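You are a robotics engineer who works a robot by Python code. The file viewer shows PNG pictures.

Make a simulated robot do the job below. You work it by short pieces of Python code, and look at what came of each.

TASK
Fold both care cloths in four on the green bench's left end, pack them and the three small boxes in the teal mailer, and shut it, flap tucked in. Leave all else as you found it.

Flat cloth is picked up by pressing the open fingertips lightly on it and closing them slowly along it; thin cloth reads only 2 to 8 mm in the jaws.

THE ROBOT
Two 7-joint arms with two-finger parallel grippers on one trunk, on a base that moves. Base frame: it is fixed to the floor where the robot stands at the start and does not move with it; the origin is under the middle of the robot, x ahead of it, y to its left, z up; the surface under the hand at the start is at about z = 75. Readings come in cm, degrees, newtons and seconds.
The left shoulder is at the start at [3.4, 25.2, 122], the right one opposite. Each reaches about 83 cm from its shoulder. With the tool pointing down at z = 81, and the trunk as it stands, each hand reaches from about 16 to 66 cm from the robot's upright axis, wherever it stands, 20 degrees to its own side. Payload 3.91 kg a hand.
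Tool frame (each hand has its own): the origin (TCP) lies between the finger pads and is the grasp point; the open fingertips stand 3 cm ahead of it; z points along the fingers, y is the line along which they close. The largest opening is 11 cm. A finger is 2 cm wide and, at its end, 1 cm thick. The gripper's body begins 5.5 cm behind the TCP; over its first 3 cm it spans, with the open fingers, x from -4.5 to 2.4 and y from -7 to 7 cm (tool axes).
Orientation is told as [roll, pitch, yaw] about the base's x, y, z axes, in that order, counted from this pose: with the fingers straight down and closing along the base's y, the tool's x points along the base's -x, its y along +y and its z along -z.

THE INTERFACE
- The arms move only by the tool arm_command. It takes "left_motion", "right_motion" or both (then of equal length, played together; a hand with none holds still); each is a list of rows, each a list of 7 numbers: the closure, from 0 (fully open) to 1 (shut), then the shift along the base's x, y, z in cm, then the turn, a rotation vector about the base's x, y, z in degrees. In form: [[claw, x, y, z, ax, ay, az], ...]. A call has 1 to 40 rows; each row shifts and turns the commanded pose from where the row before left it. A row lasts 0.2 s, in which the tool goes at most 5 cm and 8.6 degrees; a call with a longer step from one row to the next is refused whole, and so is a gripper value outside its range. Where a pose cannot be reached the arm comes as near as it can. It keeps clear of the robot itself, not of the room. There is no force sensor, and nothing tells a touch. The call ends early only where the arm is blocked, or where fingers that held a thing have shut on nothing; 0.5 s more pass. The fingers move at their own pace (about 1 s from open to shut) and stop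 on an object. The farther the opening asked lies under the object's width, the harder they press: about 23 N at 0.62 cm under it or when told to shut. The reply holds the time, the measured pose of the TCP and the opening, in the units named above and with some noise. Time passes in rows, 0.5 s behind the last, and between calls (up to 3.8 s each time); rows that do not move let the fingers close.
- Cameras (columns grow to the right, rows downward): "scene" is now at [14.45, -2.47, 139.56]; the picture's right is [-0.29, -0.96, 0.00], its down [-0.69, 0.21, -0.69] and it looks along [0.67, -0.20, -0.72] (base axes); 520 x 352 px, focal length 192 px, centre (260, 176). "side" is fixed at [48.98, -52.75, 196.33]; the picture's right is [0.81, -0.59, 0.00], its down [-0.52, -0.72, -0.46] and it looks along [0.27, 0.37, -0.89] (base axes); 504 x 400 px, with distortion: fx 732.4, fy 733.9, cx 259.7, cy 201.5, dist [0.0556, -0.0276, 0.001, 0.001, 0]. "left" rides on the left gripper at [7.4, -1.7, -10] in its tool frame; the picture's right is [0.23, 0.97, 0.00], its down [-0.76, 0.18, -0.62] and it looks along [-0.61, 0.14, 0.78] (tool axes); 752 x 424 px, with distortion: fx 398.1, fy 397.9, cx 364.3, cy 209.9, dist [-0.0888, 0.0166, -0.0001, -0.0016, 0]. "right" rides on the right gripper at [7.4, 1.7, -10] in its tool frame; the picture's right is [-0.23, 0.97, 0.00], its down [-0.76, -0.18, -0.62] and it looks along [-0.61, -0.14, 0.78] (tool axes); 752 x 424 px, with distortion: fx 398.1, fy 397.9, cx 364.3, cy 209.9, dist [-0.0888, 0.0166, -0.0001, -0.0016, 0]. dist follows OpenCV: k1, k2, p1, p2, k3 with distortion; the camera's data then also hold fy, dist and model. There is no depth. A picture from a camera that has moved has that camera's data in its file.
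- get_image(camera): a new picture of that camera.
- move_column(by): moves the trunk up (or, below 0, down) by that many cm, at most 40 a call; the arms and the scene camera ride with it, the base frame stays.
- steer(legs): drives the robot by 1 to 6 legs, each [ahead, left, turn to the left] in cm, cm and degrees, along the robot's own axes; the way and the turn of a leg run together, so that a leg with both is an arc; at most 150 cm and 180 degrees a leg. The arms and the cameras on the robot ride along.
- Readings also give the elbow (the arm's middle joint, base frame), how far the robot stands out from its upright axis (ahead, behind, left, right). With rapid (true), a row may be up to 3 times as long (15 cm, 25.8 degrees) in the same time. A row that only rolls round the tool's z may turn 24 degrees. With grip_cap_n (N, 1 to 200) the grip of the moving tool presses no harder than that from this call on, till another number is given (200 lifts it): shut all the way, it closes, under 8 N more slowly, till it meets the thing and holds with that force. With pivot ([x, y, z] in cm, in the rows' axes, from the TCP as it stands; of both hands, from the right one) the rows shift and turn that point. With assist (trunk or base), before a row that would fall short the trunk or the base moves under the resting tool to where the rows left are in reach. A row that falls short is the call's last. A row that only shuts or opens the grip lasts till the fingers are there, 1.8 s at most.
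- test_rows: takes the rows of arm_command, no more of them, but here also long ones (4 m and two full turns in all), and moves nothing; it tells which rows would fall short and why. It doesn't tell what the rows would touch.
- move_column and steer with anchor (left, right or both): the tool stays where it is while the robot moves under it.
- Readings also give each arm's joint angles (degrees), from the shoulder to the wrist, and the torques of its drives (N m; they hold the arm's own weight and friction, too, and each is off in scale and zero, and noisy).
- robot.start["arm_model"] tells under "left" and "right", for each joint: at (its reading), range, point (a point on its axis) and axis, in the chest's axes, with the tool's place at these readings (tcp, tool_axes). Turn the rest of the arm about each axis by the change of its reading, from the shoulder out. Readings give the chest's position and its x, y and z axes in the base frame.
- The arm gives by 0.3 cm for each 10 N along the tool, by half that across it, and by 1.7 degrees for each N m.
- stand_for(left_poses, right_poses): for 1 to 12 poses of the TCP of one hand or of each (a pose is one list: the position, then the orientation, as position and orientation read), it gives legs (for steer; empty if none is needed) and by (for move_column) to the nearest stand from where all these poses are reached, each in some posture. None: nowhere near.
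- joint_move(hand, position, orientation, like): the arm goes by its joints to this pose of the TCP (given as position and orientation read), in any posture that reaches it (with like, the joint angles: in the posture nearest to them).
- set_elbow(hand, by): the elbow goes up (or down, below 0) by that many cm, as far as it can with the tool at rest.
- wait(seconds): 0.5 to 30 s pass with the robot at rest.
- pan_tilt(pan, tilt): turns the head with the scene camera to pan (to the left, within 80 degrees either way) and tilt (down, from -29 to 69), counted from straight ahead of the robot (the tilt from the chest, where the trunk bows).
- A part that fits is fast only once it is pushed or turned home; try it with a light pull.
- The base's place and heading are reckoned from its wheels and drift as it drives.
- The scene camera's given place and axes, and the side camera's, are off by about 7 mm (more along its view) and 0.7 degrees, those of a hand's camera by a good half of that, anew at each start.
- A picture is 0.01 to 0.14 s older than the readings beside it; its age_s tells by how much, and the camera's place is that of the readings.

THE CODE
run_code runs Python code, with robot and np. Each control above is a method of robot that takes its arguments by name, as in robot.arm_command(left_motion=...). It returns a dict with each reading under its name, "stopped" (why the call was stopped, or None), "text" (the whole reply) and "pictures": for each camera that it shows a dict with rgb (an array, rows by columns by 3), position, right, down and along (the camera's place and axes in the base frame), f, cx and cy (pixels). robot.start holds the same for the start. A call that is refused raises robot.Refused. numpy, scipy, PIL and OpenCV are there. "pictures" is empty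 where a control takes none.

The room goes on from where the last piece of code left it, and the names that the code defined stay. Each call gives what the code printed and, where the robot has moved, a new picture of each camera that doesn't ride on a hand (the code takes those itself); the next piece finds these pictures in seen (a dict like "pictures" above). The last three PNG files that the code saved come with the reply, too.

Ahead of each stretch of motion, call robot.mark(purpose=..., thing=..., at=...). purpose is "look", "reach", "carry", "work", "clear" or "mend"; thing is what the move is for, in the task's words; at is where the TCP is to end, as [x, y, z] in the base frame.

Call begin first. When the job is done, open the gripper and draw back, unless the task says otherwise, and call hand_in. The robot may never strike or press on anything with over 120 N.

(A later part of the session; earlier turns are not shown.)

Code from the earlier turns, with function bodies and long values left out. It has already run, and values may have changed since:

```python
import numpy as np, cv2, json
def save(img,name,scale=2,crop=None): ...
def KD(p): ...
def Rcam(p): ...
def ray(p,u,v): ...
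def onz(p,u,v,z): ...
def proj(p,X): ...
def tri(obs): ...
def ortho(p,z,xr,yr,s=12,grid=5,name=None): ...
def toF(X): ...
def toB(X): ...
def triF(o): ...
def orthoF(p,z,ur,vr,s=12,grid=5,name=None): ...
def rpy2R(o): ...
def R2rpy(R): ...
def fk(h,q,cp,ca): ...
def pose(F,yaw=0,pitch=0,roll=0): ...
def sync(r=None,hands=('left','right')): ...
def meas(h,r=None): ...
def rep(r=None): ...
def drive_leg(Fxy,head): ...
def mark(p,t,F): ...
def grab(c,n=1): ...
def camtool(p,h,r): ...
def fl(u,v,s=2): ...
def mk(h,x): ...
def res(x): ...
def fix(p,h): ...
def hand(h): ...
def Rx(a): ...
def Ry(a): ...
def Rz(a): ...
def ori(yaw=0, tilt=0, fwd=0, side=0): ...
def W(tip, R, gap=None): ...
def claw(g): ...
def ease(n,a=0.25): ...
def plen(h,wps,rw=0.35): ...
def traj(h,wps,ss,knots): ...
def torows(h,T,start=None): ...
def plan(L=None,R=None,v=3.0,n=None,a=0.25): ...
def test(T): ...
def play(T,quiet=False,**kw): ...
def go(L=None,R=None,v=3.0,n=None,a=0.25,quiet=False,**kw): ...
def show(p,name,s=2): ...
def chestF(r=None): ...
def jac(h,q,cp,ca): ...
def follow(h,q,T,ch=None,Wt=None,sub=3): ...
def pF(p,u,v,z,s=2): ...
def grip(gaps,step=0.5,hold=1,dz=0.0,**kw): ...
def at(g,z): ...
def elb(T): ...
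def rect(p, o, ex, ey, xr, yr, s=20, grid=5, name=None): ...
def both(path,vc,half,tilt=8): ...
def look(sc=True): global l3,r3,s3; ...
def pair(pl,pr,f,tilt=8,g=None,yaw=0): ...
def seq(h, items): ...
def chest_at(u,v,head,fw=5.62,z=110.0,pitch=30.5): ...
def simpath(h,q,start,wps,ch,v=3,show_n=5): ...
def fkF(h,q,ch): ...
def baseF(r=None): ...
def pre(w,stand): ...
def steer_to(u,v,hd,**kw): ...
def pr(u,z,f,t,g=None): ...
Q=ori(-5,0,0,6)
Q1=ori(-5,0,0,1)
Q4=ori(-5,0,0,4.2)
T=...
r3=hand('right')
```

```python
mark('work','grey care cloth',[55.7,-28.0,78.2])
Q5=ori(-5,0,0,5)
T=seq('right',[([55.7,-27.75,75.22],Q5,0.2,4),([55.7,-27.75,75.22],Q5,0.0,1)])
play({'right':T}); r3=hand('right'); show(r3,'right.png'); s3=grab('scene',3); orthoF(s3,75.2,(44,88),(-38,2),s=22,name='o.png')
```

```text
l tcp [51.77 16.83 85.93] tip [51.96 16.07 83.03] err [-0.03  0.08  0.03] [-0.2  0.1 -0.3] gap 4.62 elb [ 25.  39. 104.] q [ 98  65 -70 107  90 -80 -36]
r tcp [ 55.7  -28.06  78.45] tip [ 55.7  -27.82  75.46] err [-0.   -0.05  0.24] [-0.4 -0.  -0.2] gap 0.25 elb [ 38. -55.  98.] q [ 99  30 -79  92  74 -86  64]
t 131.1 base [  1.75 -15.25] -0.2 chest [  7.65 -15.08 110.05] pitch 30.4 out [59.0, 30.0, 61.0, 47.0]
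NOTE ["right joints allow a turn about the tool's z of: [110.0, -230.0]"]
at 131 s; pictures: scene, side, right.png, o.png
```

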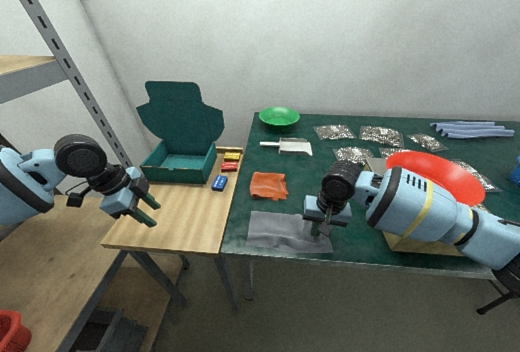

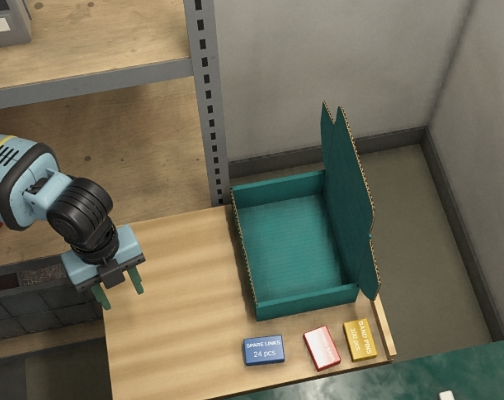

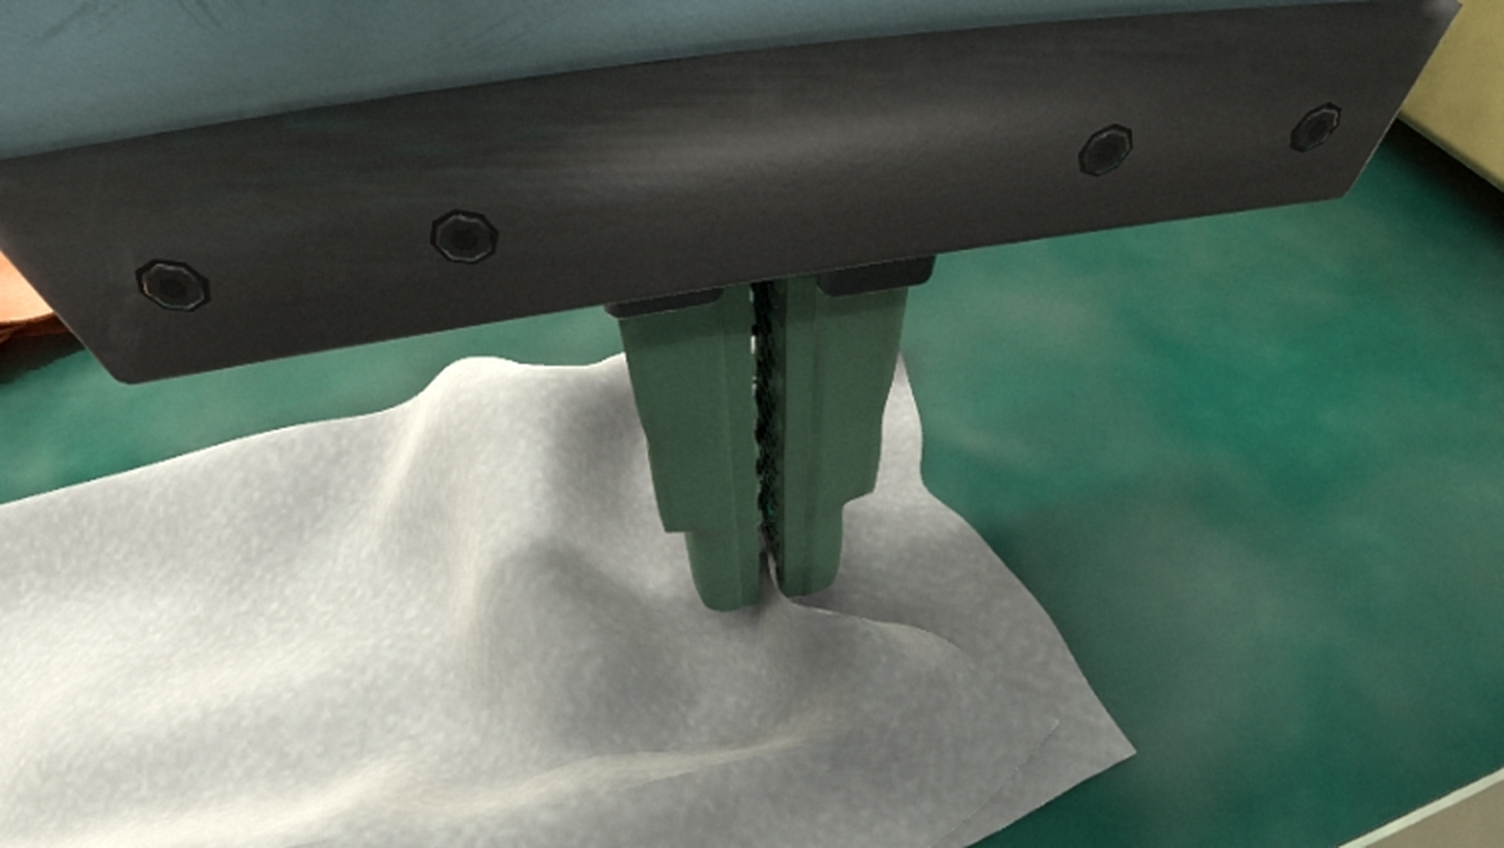

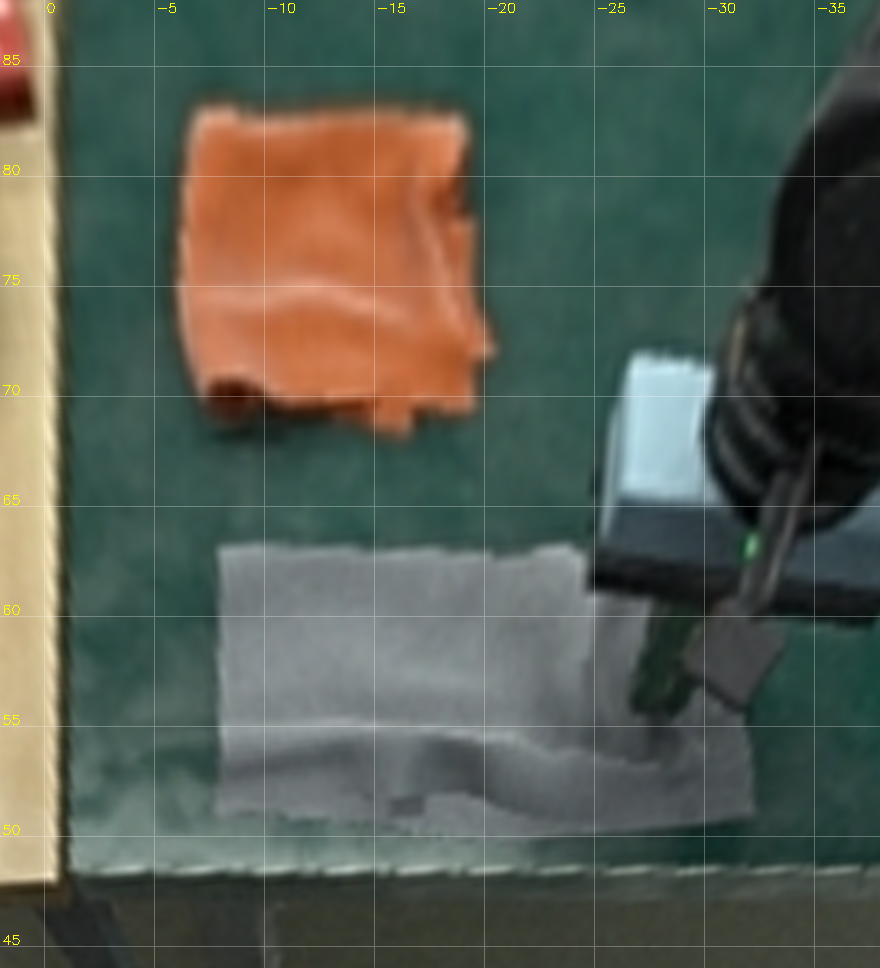

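```python
mark('mend','grey care cloth',[55.5,-30.1,78.2])
Q0=ori(-5,0,0,0.7)
T=seq('right',[([55.56,-29.3,75.33],Q5,3.2,5),([55.56,-29.3,75.18],Q0,3.2,2),([55.5,-30.1,75.18],Q0,4.8,3)])
play({'right':T}); r3=hand('right'); show(r3,'right.png'); s3=grab('scene',3); orthoF(s3,75.2,(44,88),(-38,2),s=22,name='o.png')
```

```text
l tcp [51.79 16.87 85.9 ] tip [51.98 16.11 83.  ] err [-0.01  0.12  0.  ] [-0.2  0.1 -0.3] gap 4.62 elb [ 25.  39. 104.] q [ 98  65 -70 107  90 -80 -36]
r tcp [ 55.48 -29.96  78.41] tip [ 55.48 -29.91  75.41] err [-0.02  0.17  0.23] [ 0.3 -0.1  0.2] gap 4.68 elb [ 37. -55.  99.] q [ 99  32 -80  92  72 -88  64]
t 133.8 base [  1.75 -15.25] -0.2 chest [  7.63 -15.02 110.05] pitch 30.4 out [58.0, 30.0, 62.0, 47.0]
NOTE ["right joints allow a turn about the tool's z of: [110.0, -240.0]"]
at 134 s; pictures: scene, side, right.png, o.png
```

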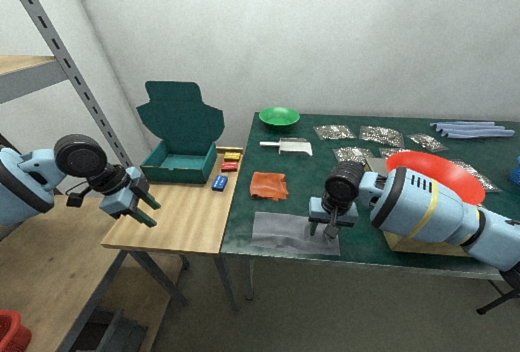

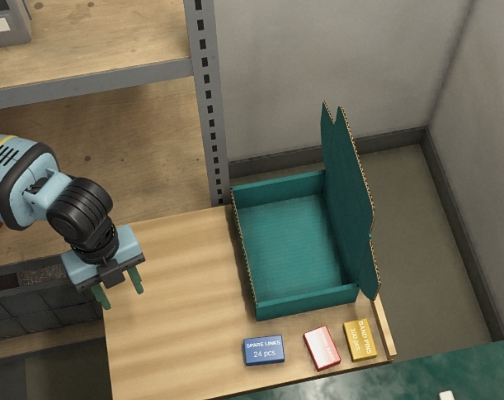

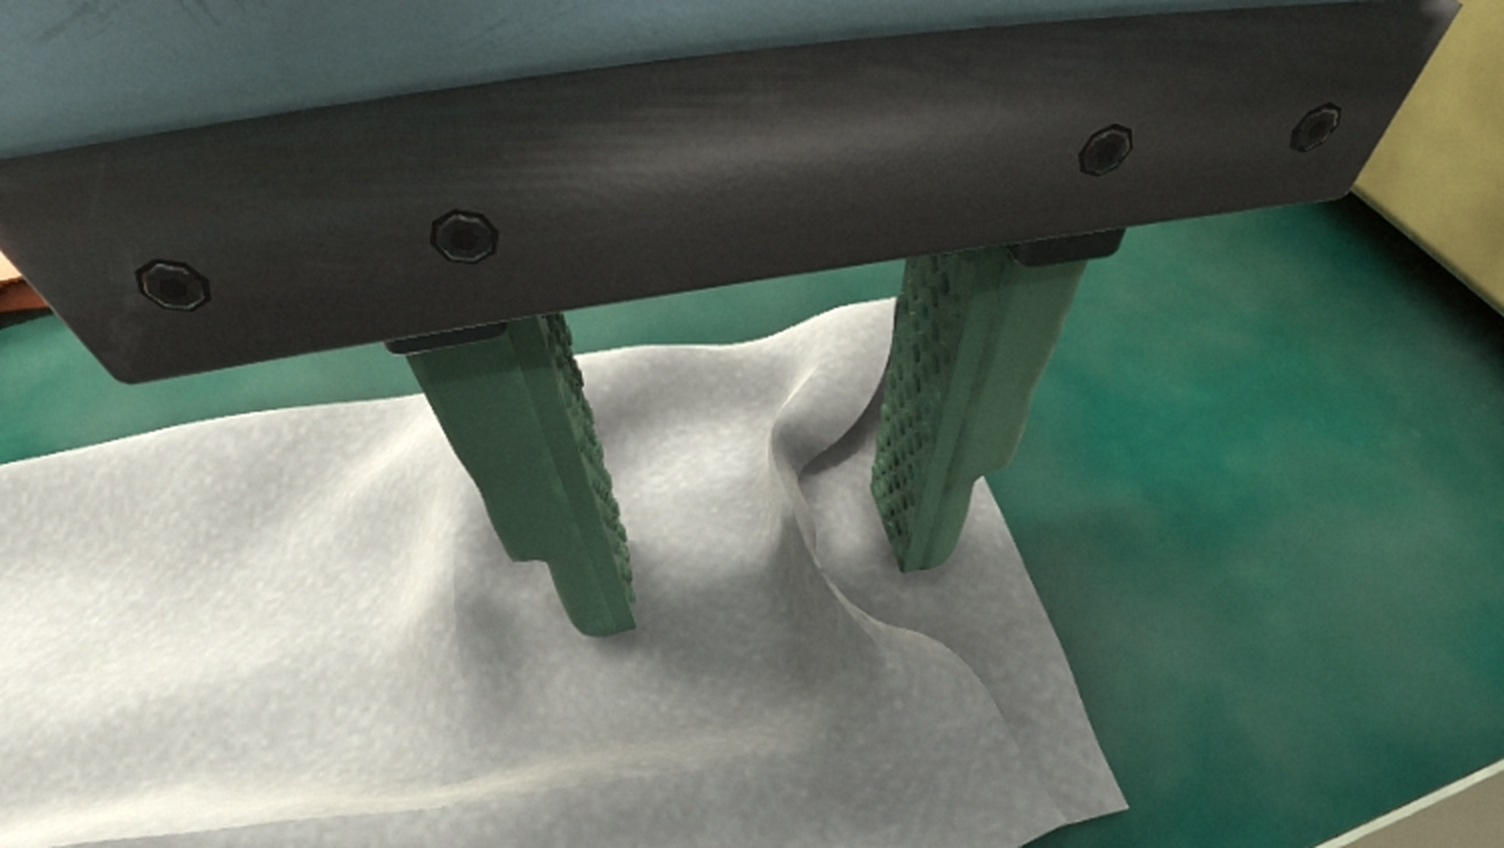

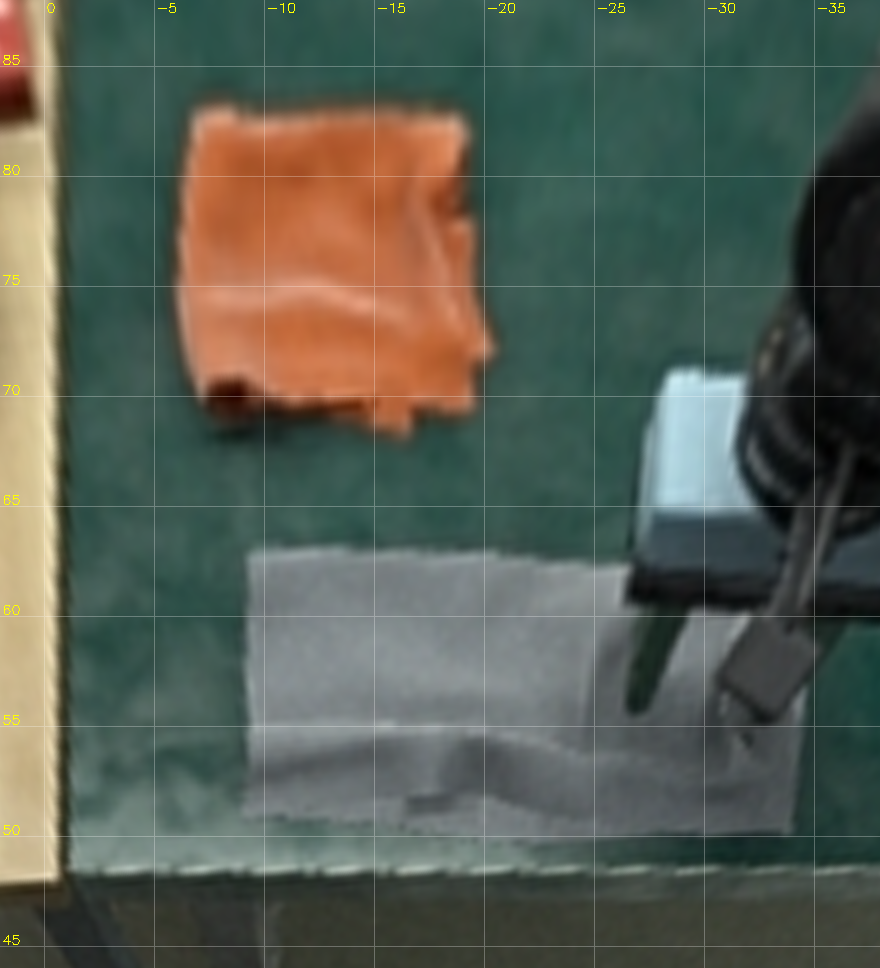

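```python
mark('work','grey care cloth',[55.6,-29.3,78.2])
Q0=ori(-5,0,0,0.2)
T=seq('right',[([55.55,-29.4,75.13],Q0,2.6,5)])
play({'right':T}); r3=hand('right'); show(r3,'right.png')
```

```text
l tcp [51.78 16.81 85.92] tip [51.97 16.05 83.02] err [-0.02  0.06  0.02] [-0.2  0.1 -0.3] gap 4.62 elb [ 25.  39. 104.] q [ 98  65 -70 107  90 -80 -36]
r tcp [ 55.56 -29.52  78.42] tip [ 55.56 -29.51  75.42] err [ 0.01 -0.11  0.29] [-0.  -0.  -0.4] gap 2.46 elb [ 38. -55.  99.] q [ 99  30 -80  92  72 -89  65]
t 135.0 base [  1.74 -15.25] -0.2 chest [  7.62 -15.08 110.06] pitch 30.4 out [58.0, 30.0, 62.0, 47.0]
NOTE ["right joints allow a turn about the tool's z of: [110.0, -240.0]"]
at 135 s; pictures: scene, side, right.png
```

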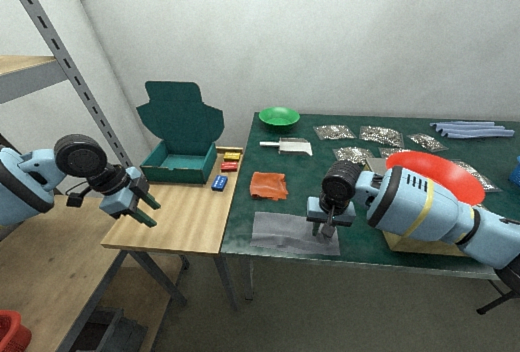

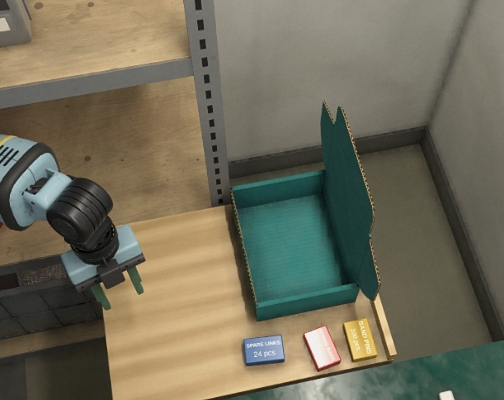

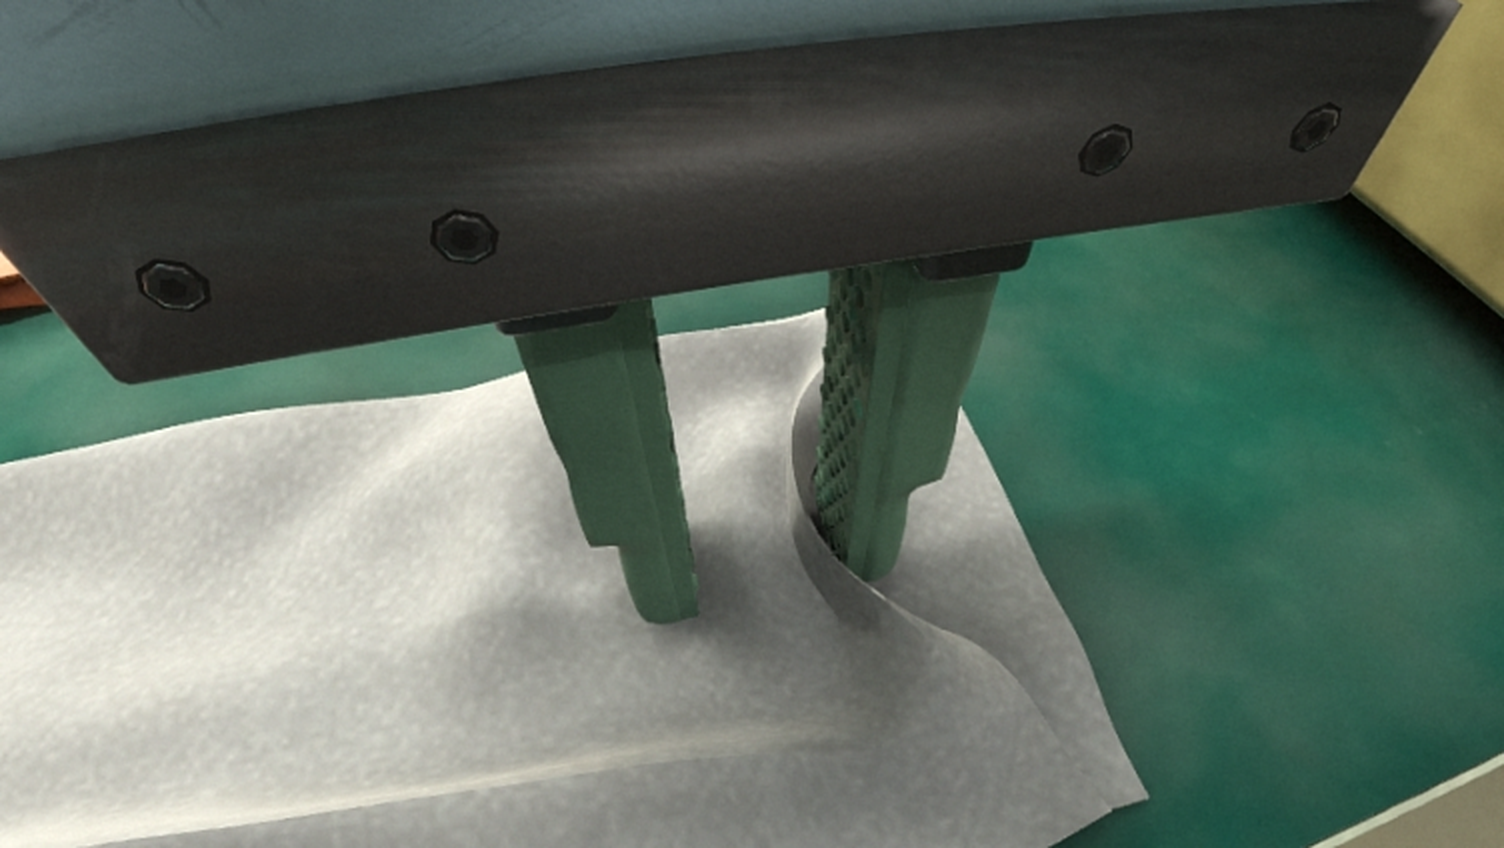

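```python
mark('mend','grey care cloth',[55.4,-32.7,78.2])
Qm=ori(-5,0,0,-3.5); Qp=ori(-5,0,0,2.2)
T=seq('right',[([55.55,-29.5,75.3],Qm,2.6,1),([55.45,-31.2,75.33],Qm,3.2,3),([55.4,-31.9,76.1],Q0,3.3,2),([55.35,-32.75,75.9],Qp,3.4,1),([55.35,-32.75,75.08],Qp,3.4,2)])
play({'right':T}); r3=hand('right'); show(r3,'right.png')
```

```text
l tcp [51.78 16.87 85.9 ] tip [51.97 16.11 83.  ] err [-0.02  0.12  0.  ] [-0.2  0.1 -0.3] gap 4.62 elb [ 25.  39. 104.] q [ 98  65 -70 107  90 -80 -36]
r tcp [ 55.29 -32.81  78.43] tip [ 55.3  -32.72  75.43] err [-0.06  0.05  0.35] [-0.3 -0.2 -0.2] gap 3.42 elb [ 36. -58.  99.] q [ 99  36 -80  94  74 -87  62]
t 137.5 base [  1.75 -15.25] -0.2 chest [  7.61 -15.02 110.06] pitch 30.4 out [58.0, 30.0, 62.0, 50.0]
NOTE ["right joints allow a turn about the tool's z of: [110.0, -230.0]"]
at 138 s; pictures: scene, side, right.png
```

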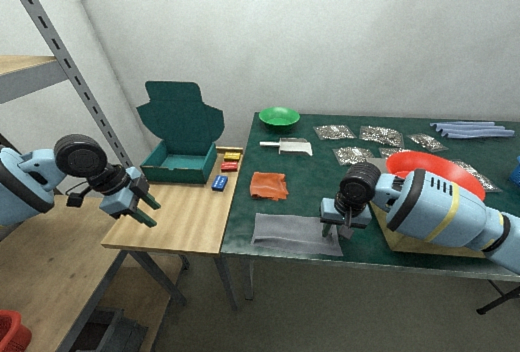

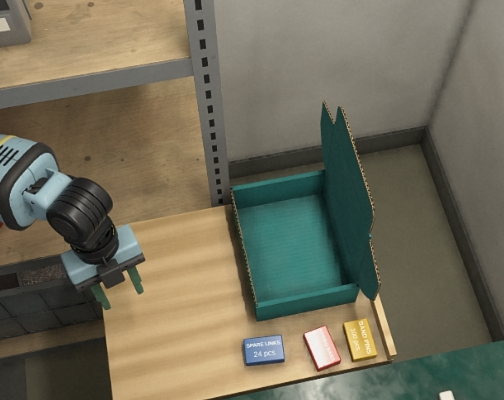

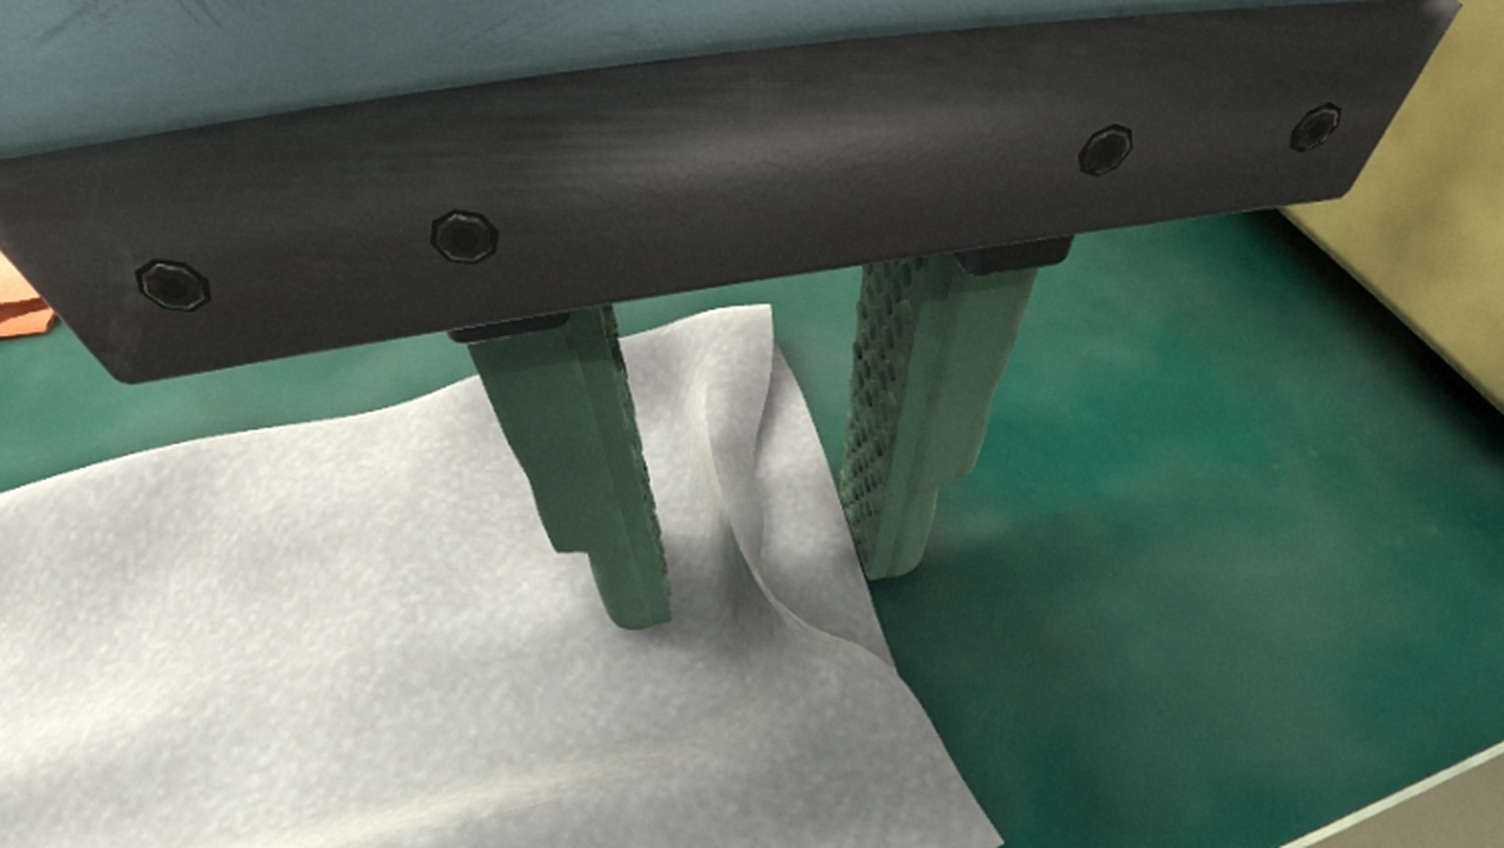

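```python
mark('work','grey care cloth',[55.4,-31.9,78.2])
T=seq('right',[([55.42,-31.9,75.08],ori(-5,0,0,2.8),1.9,4)])
play({'right':T}); r3=hand('right'); show(r3,'right.png')
```

```text
l tcp [51.75 16.81 85.92] tip [51.94 16.05 83.02] err [-0.05  0.06  0.02] [-0.2  0.1 -0.3] gap 4.62 elb [ 25.  39. 104.] q [ 98  65 -70 107  90 -80 -36]
r tcp [ 55.47 -32.23  78.4 ] tip [ 55.48 -32.11  75.4 ] err [ 0.05 -0.19  0.32] [-0.5 -0.2 -0.1] gap 1.68 elb [ 36. -57.  99.] q [ 99  35 -80  94  73 -87  62]
t 138.7 base [  1.75 -15.25] -0.2 chest [  7.62 -15.09 110.06] pitch 30.4 out [58.0, 30.0, 61.0, 49.0]
NOTE ["right joints allow a turn about the tool's z of: [110.0, -230.0]"]
at 139 s; pictures: scene, side, right.png
```

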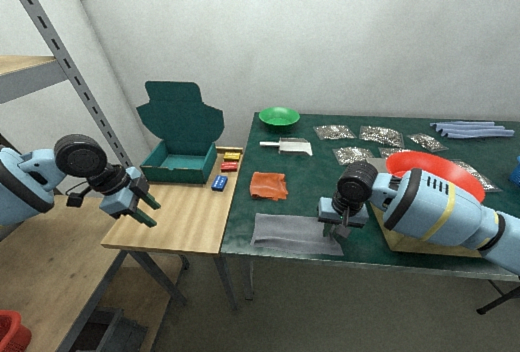

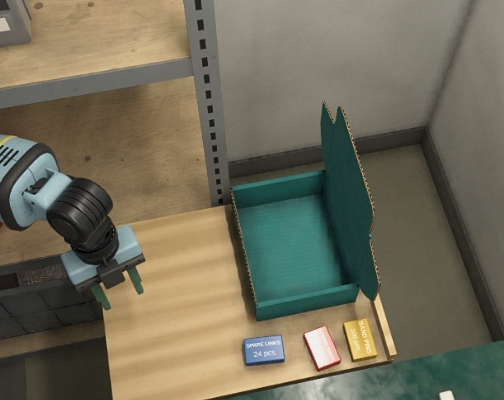

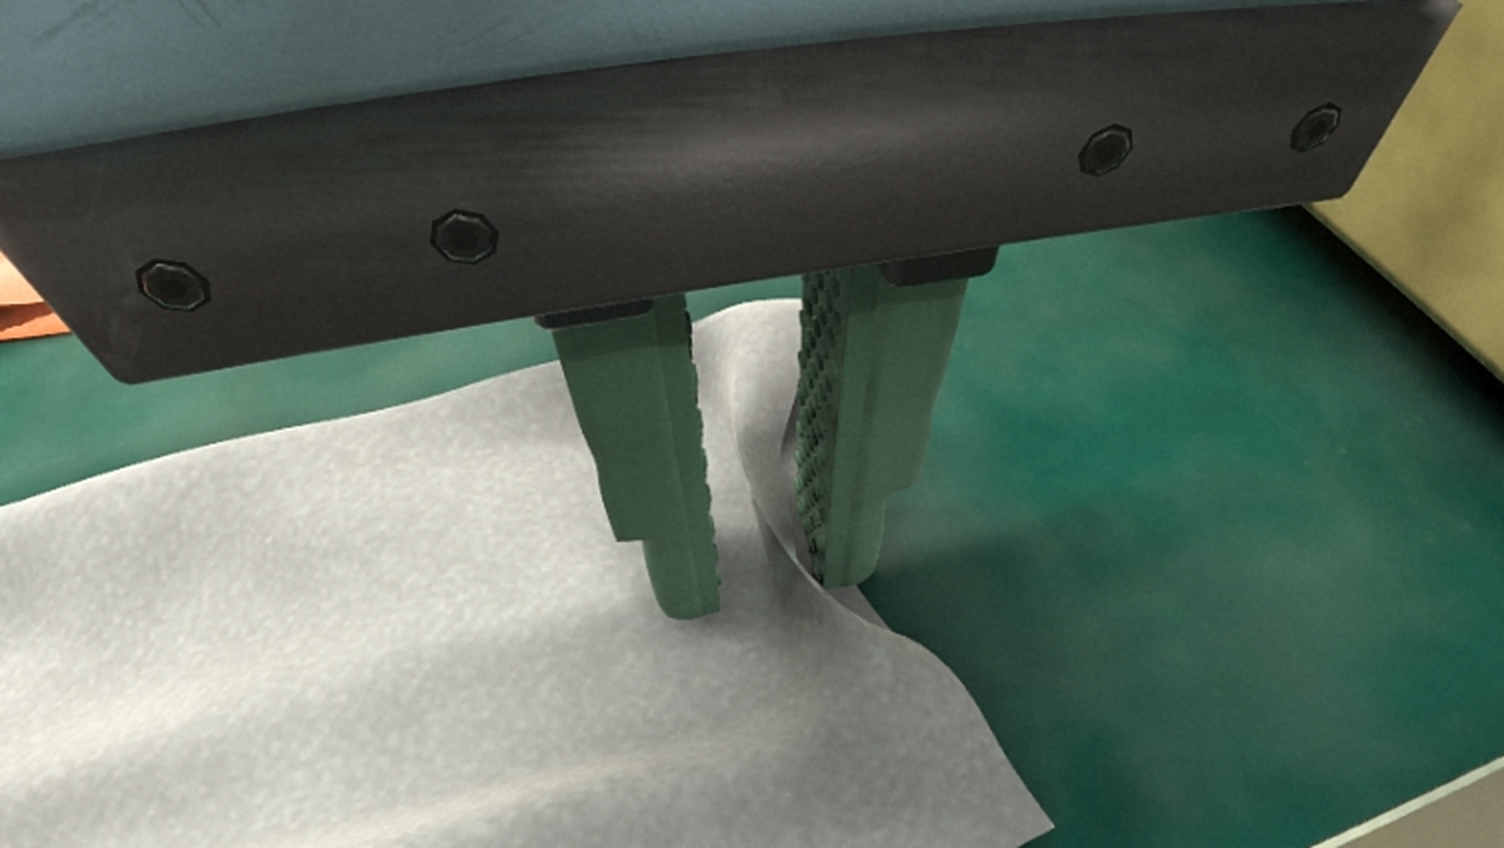

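```python
rr=fix(grab('right',4),'right'); a=rr['rgb'][::-1,::-1].astype(float)
c=a[130:400,230:540]; c=np.clip((c-60)*1.35,0,255).astype(np.uint8); save(c,'z.png',4)
l3=hand('left'); show(l3,'left.png')
```

```text
at 139 s; pictures: z.png, left.png
```

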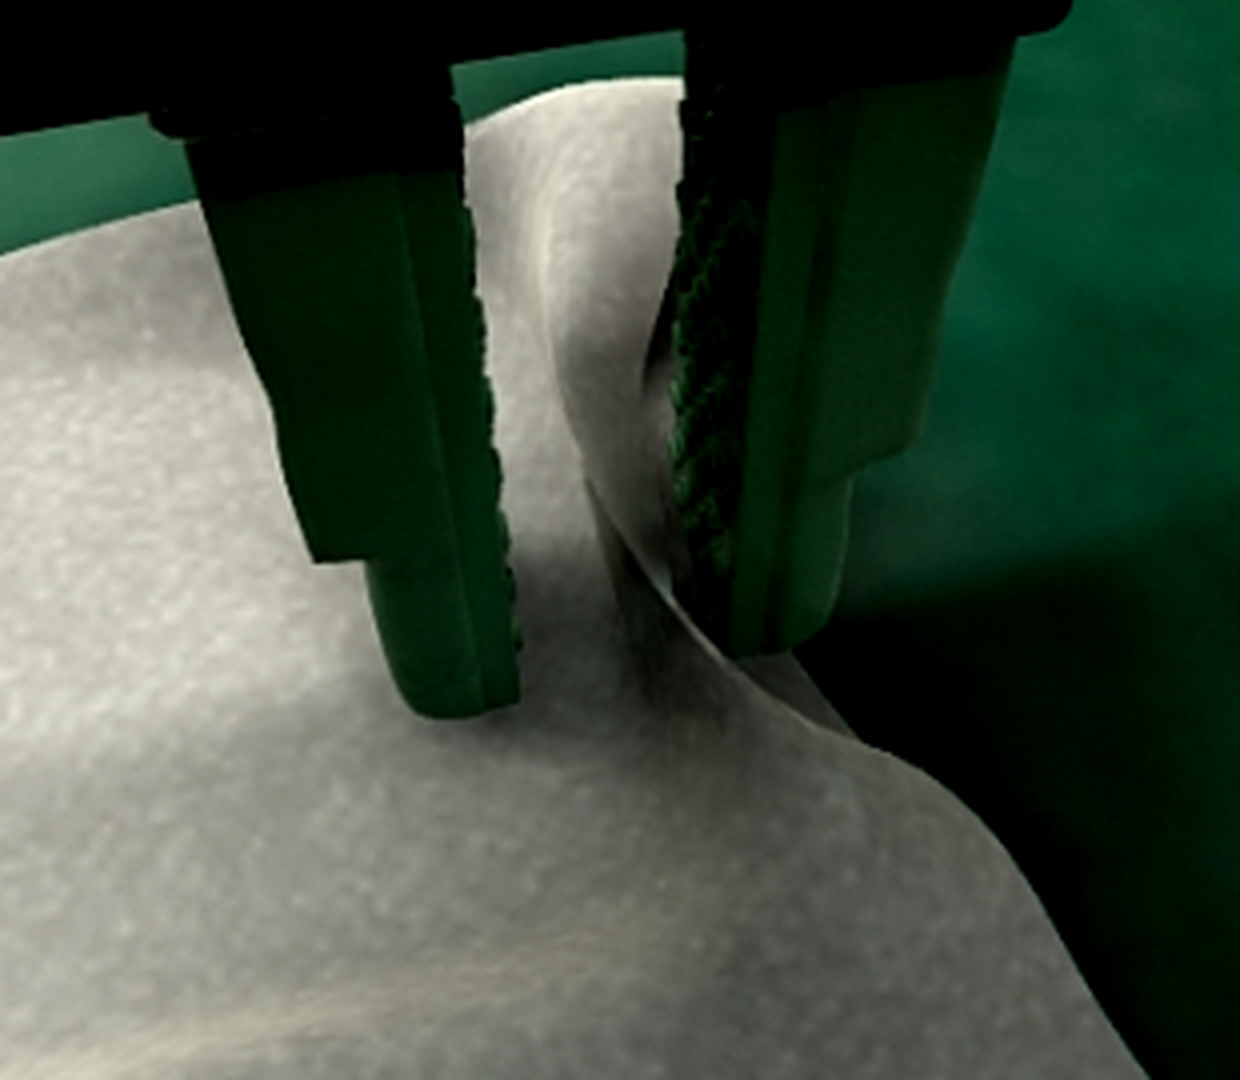

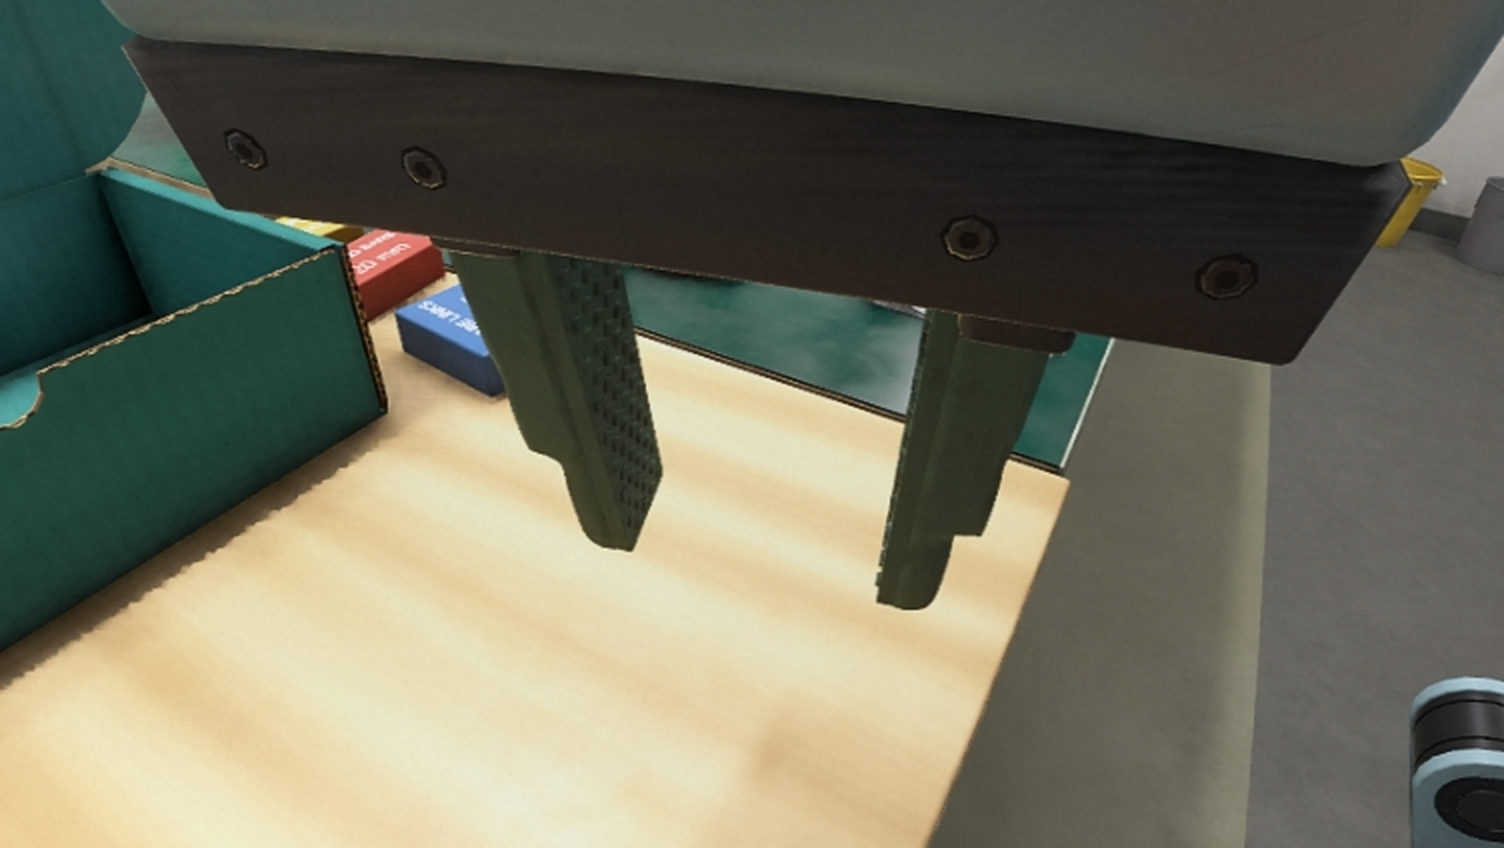

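```python
T=seq('right',[([55.48,-31.2,75.1],ori(-5,0,0,3.5),0.2,4),([55.48,-31.2,75.1],ori(-5,0,0,3.5),0.0,1)])
play({'right':T}); r3=hand('right'); show(r3,'right.png')
```

```text
l tcp [51.75 16.82 85.92] tip [51.94 16.06 83.02] err [-0.05  0.07  0.02] [-0.2  0.1 -0.3] gap 4.62 elb [ 25.  39. 104.] q [ 98  65 -70 107  90 -80 -36]
r tcp [ 55.53 -31.59  78.41] tip [ 55.53 -31.44  75.41] err [ 0.05 -0.2   0.32] [-0.7 -0.  -0.4] gap 0.42 elb [ 37. -57.  99.] q [ 99  35 -79  93  74 -87  62]
t 144.6 base [  1.74 -15.25] -0.2 chest [  7.61 -15.09 110.06] pitch 30.4 out [58.0, 30.0, 61.0, 49.0]
NOTE ["right joints allow a turn about the tool's z of: [110.0, -230.0]"]
at 145 s; pictures: scene, side, right.png
```

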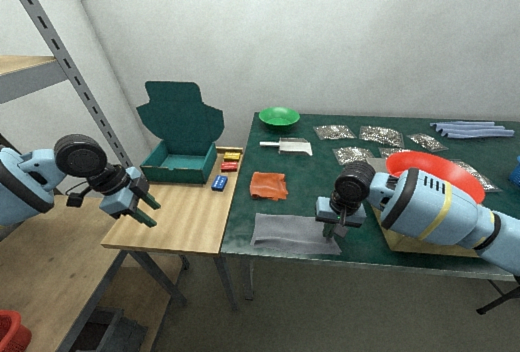

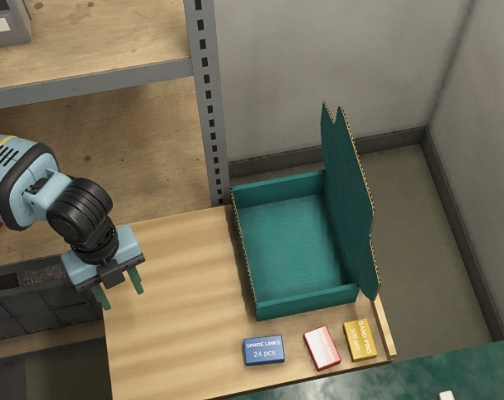

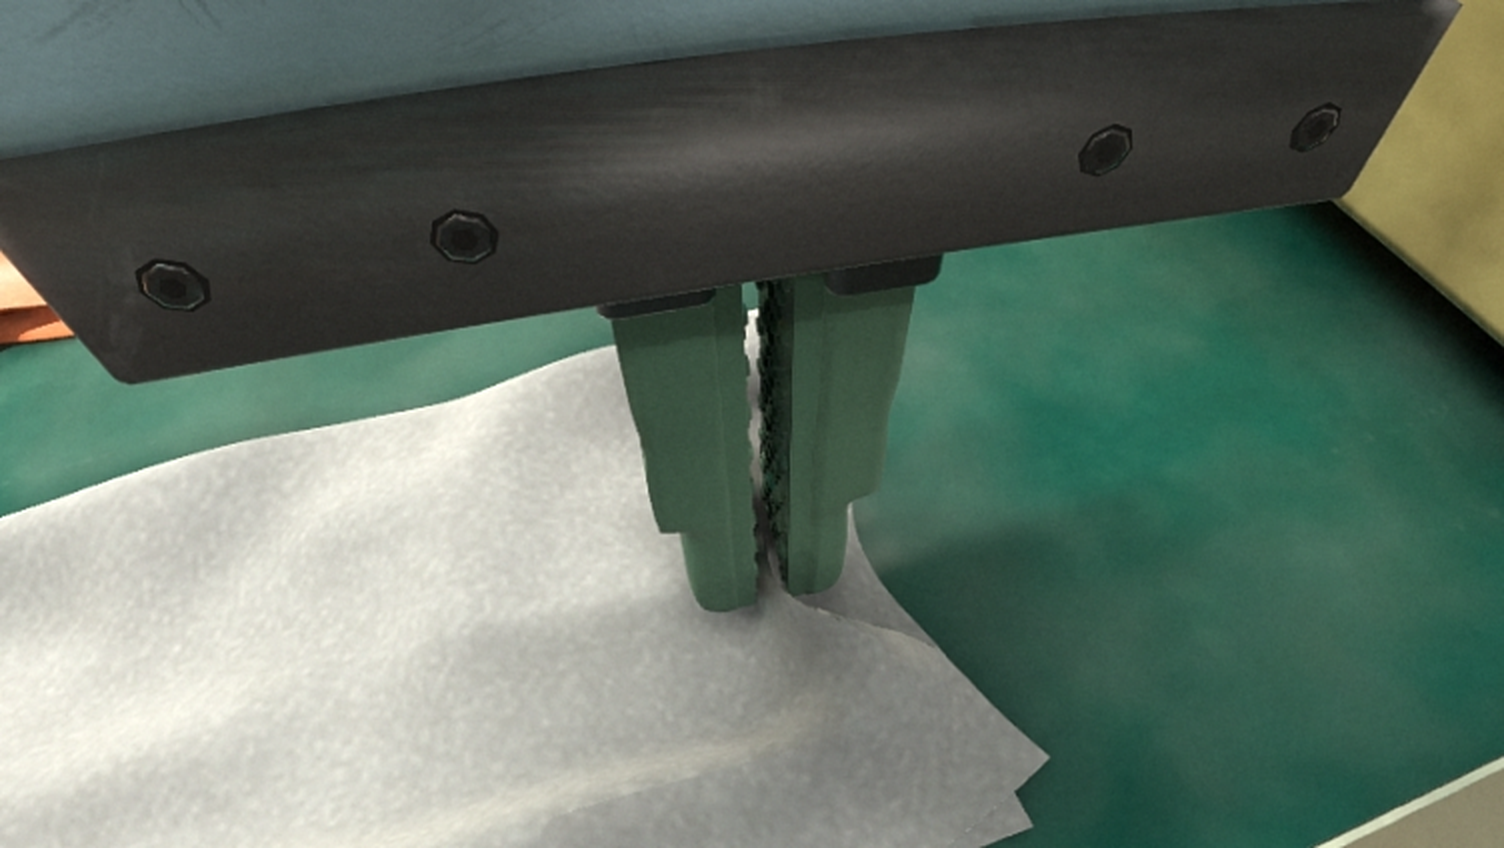

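```python
up=[W([55.8,-30.8,80],ori(-4,0,0,6),0),W([56.4,-28.0,89],ori(-2,0,0,15),0),W([57,-24.5,98.3],ori(0,0,0,24),0)]
lay=[W([57,-20.5,96.3],ori(0,0,0,24),0),W([57,-14,90.5],ori(0,0,0,20),0),W([57,-8.5,85.3],ori(0,0,0,14),0),W([57,-5.5,83.3],ori(0,0,0,8),0)]
T=plan(None,up+lay,v=3.0); test(T); elb(T)
```

```text
test 21 rows: every row is in reach
r 0 elb [ 36. -57.  99.] wr [ 56. -33.  98.] q [ 99.  35. -79.  94.  74. -86.  62.] e 0.0
r 3 elb [ 37. -57. 101.] wr [ 56. -33. 103.] q [102.  36. -75.  96.  79. -89.  61.] e 0.0
r 7 elb [ 38. -57. 105.] wr [ 57. -34. 113.] q [109.  34. -66.  94.  91. -93.  60.] e 0.0
r 10 elb [ 39. -54. 106.] wr [ 57. -32. 118.] q [112.  30. -63.  91.  95. -92.  61.] e 0.0
r 13 elb [ 41. -49. 104.] wr [ 57. -24. 113.] q [110.  20. -69.  87.  88. -88.  65.] e 0.0
r 17 elb [ 42. -40. 103.] wr [ 57. -13. 106.] q [109.   5. -77.  74.  81. -86.  67.] e 0.0
r 20 elb [ 42. -35. 103.] wr [ 57.  -9. 105.] q [110.  -3. -80.  64.  79. -87.  66.] e 0.0
at 145 s; pictures: scene, side
```

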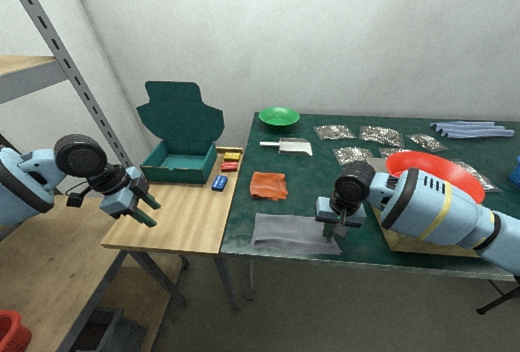

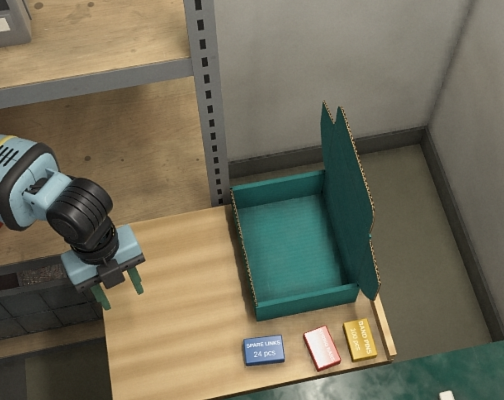

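```python
mark('work','grey care cloth',[57,-25.7,101])
go(None,up,v=2.8); r3=hand('right'); show(r3,'right.png'); s3=grab('scene',2); save(s3['rgb'],'scene.png',6,(220,120,380,280))
```

```text
l tcp [51.78 16.84 85.89] tip [51.97 16.08 82.99] err [-0.02  0.09 -0.01] [-0.2  0.1 -0.3] gap 4.62 elb [ 25.  39. 104.] q [ 98  65 -70 107  90 -80 -36]
r tcp [ 56.94 -25.69 101.1 ] tip [ 56.94 -24.46  98.36] err [-0.06  0.03  0.06] [ 0.2 -0.  -0.2] gap 0.25 elb [ 39. -56. 106.] q [113  32 -62  92  96 -93  60]
t 147.3 base [  1.75 -15.25] -0.2 chest [  7.66 -15.06 110.05] pitch 30.4 out [60.0, 30.0, 62.0, 48.0]
NOTE ["right joints allow a turn about the tool's z of: [110.0, -230.0]"]
at 149 s; pictures: scene, side, right.png, scene.png
```

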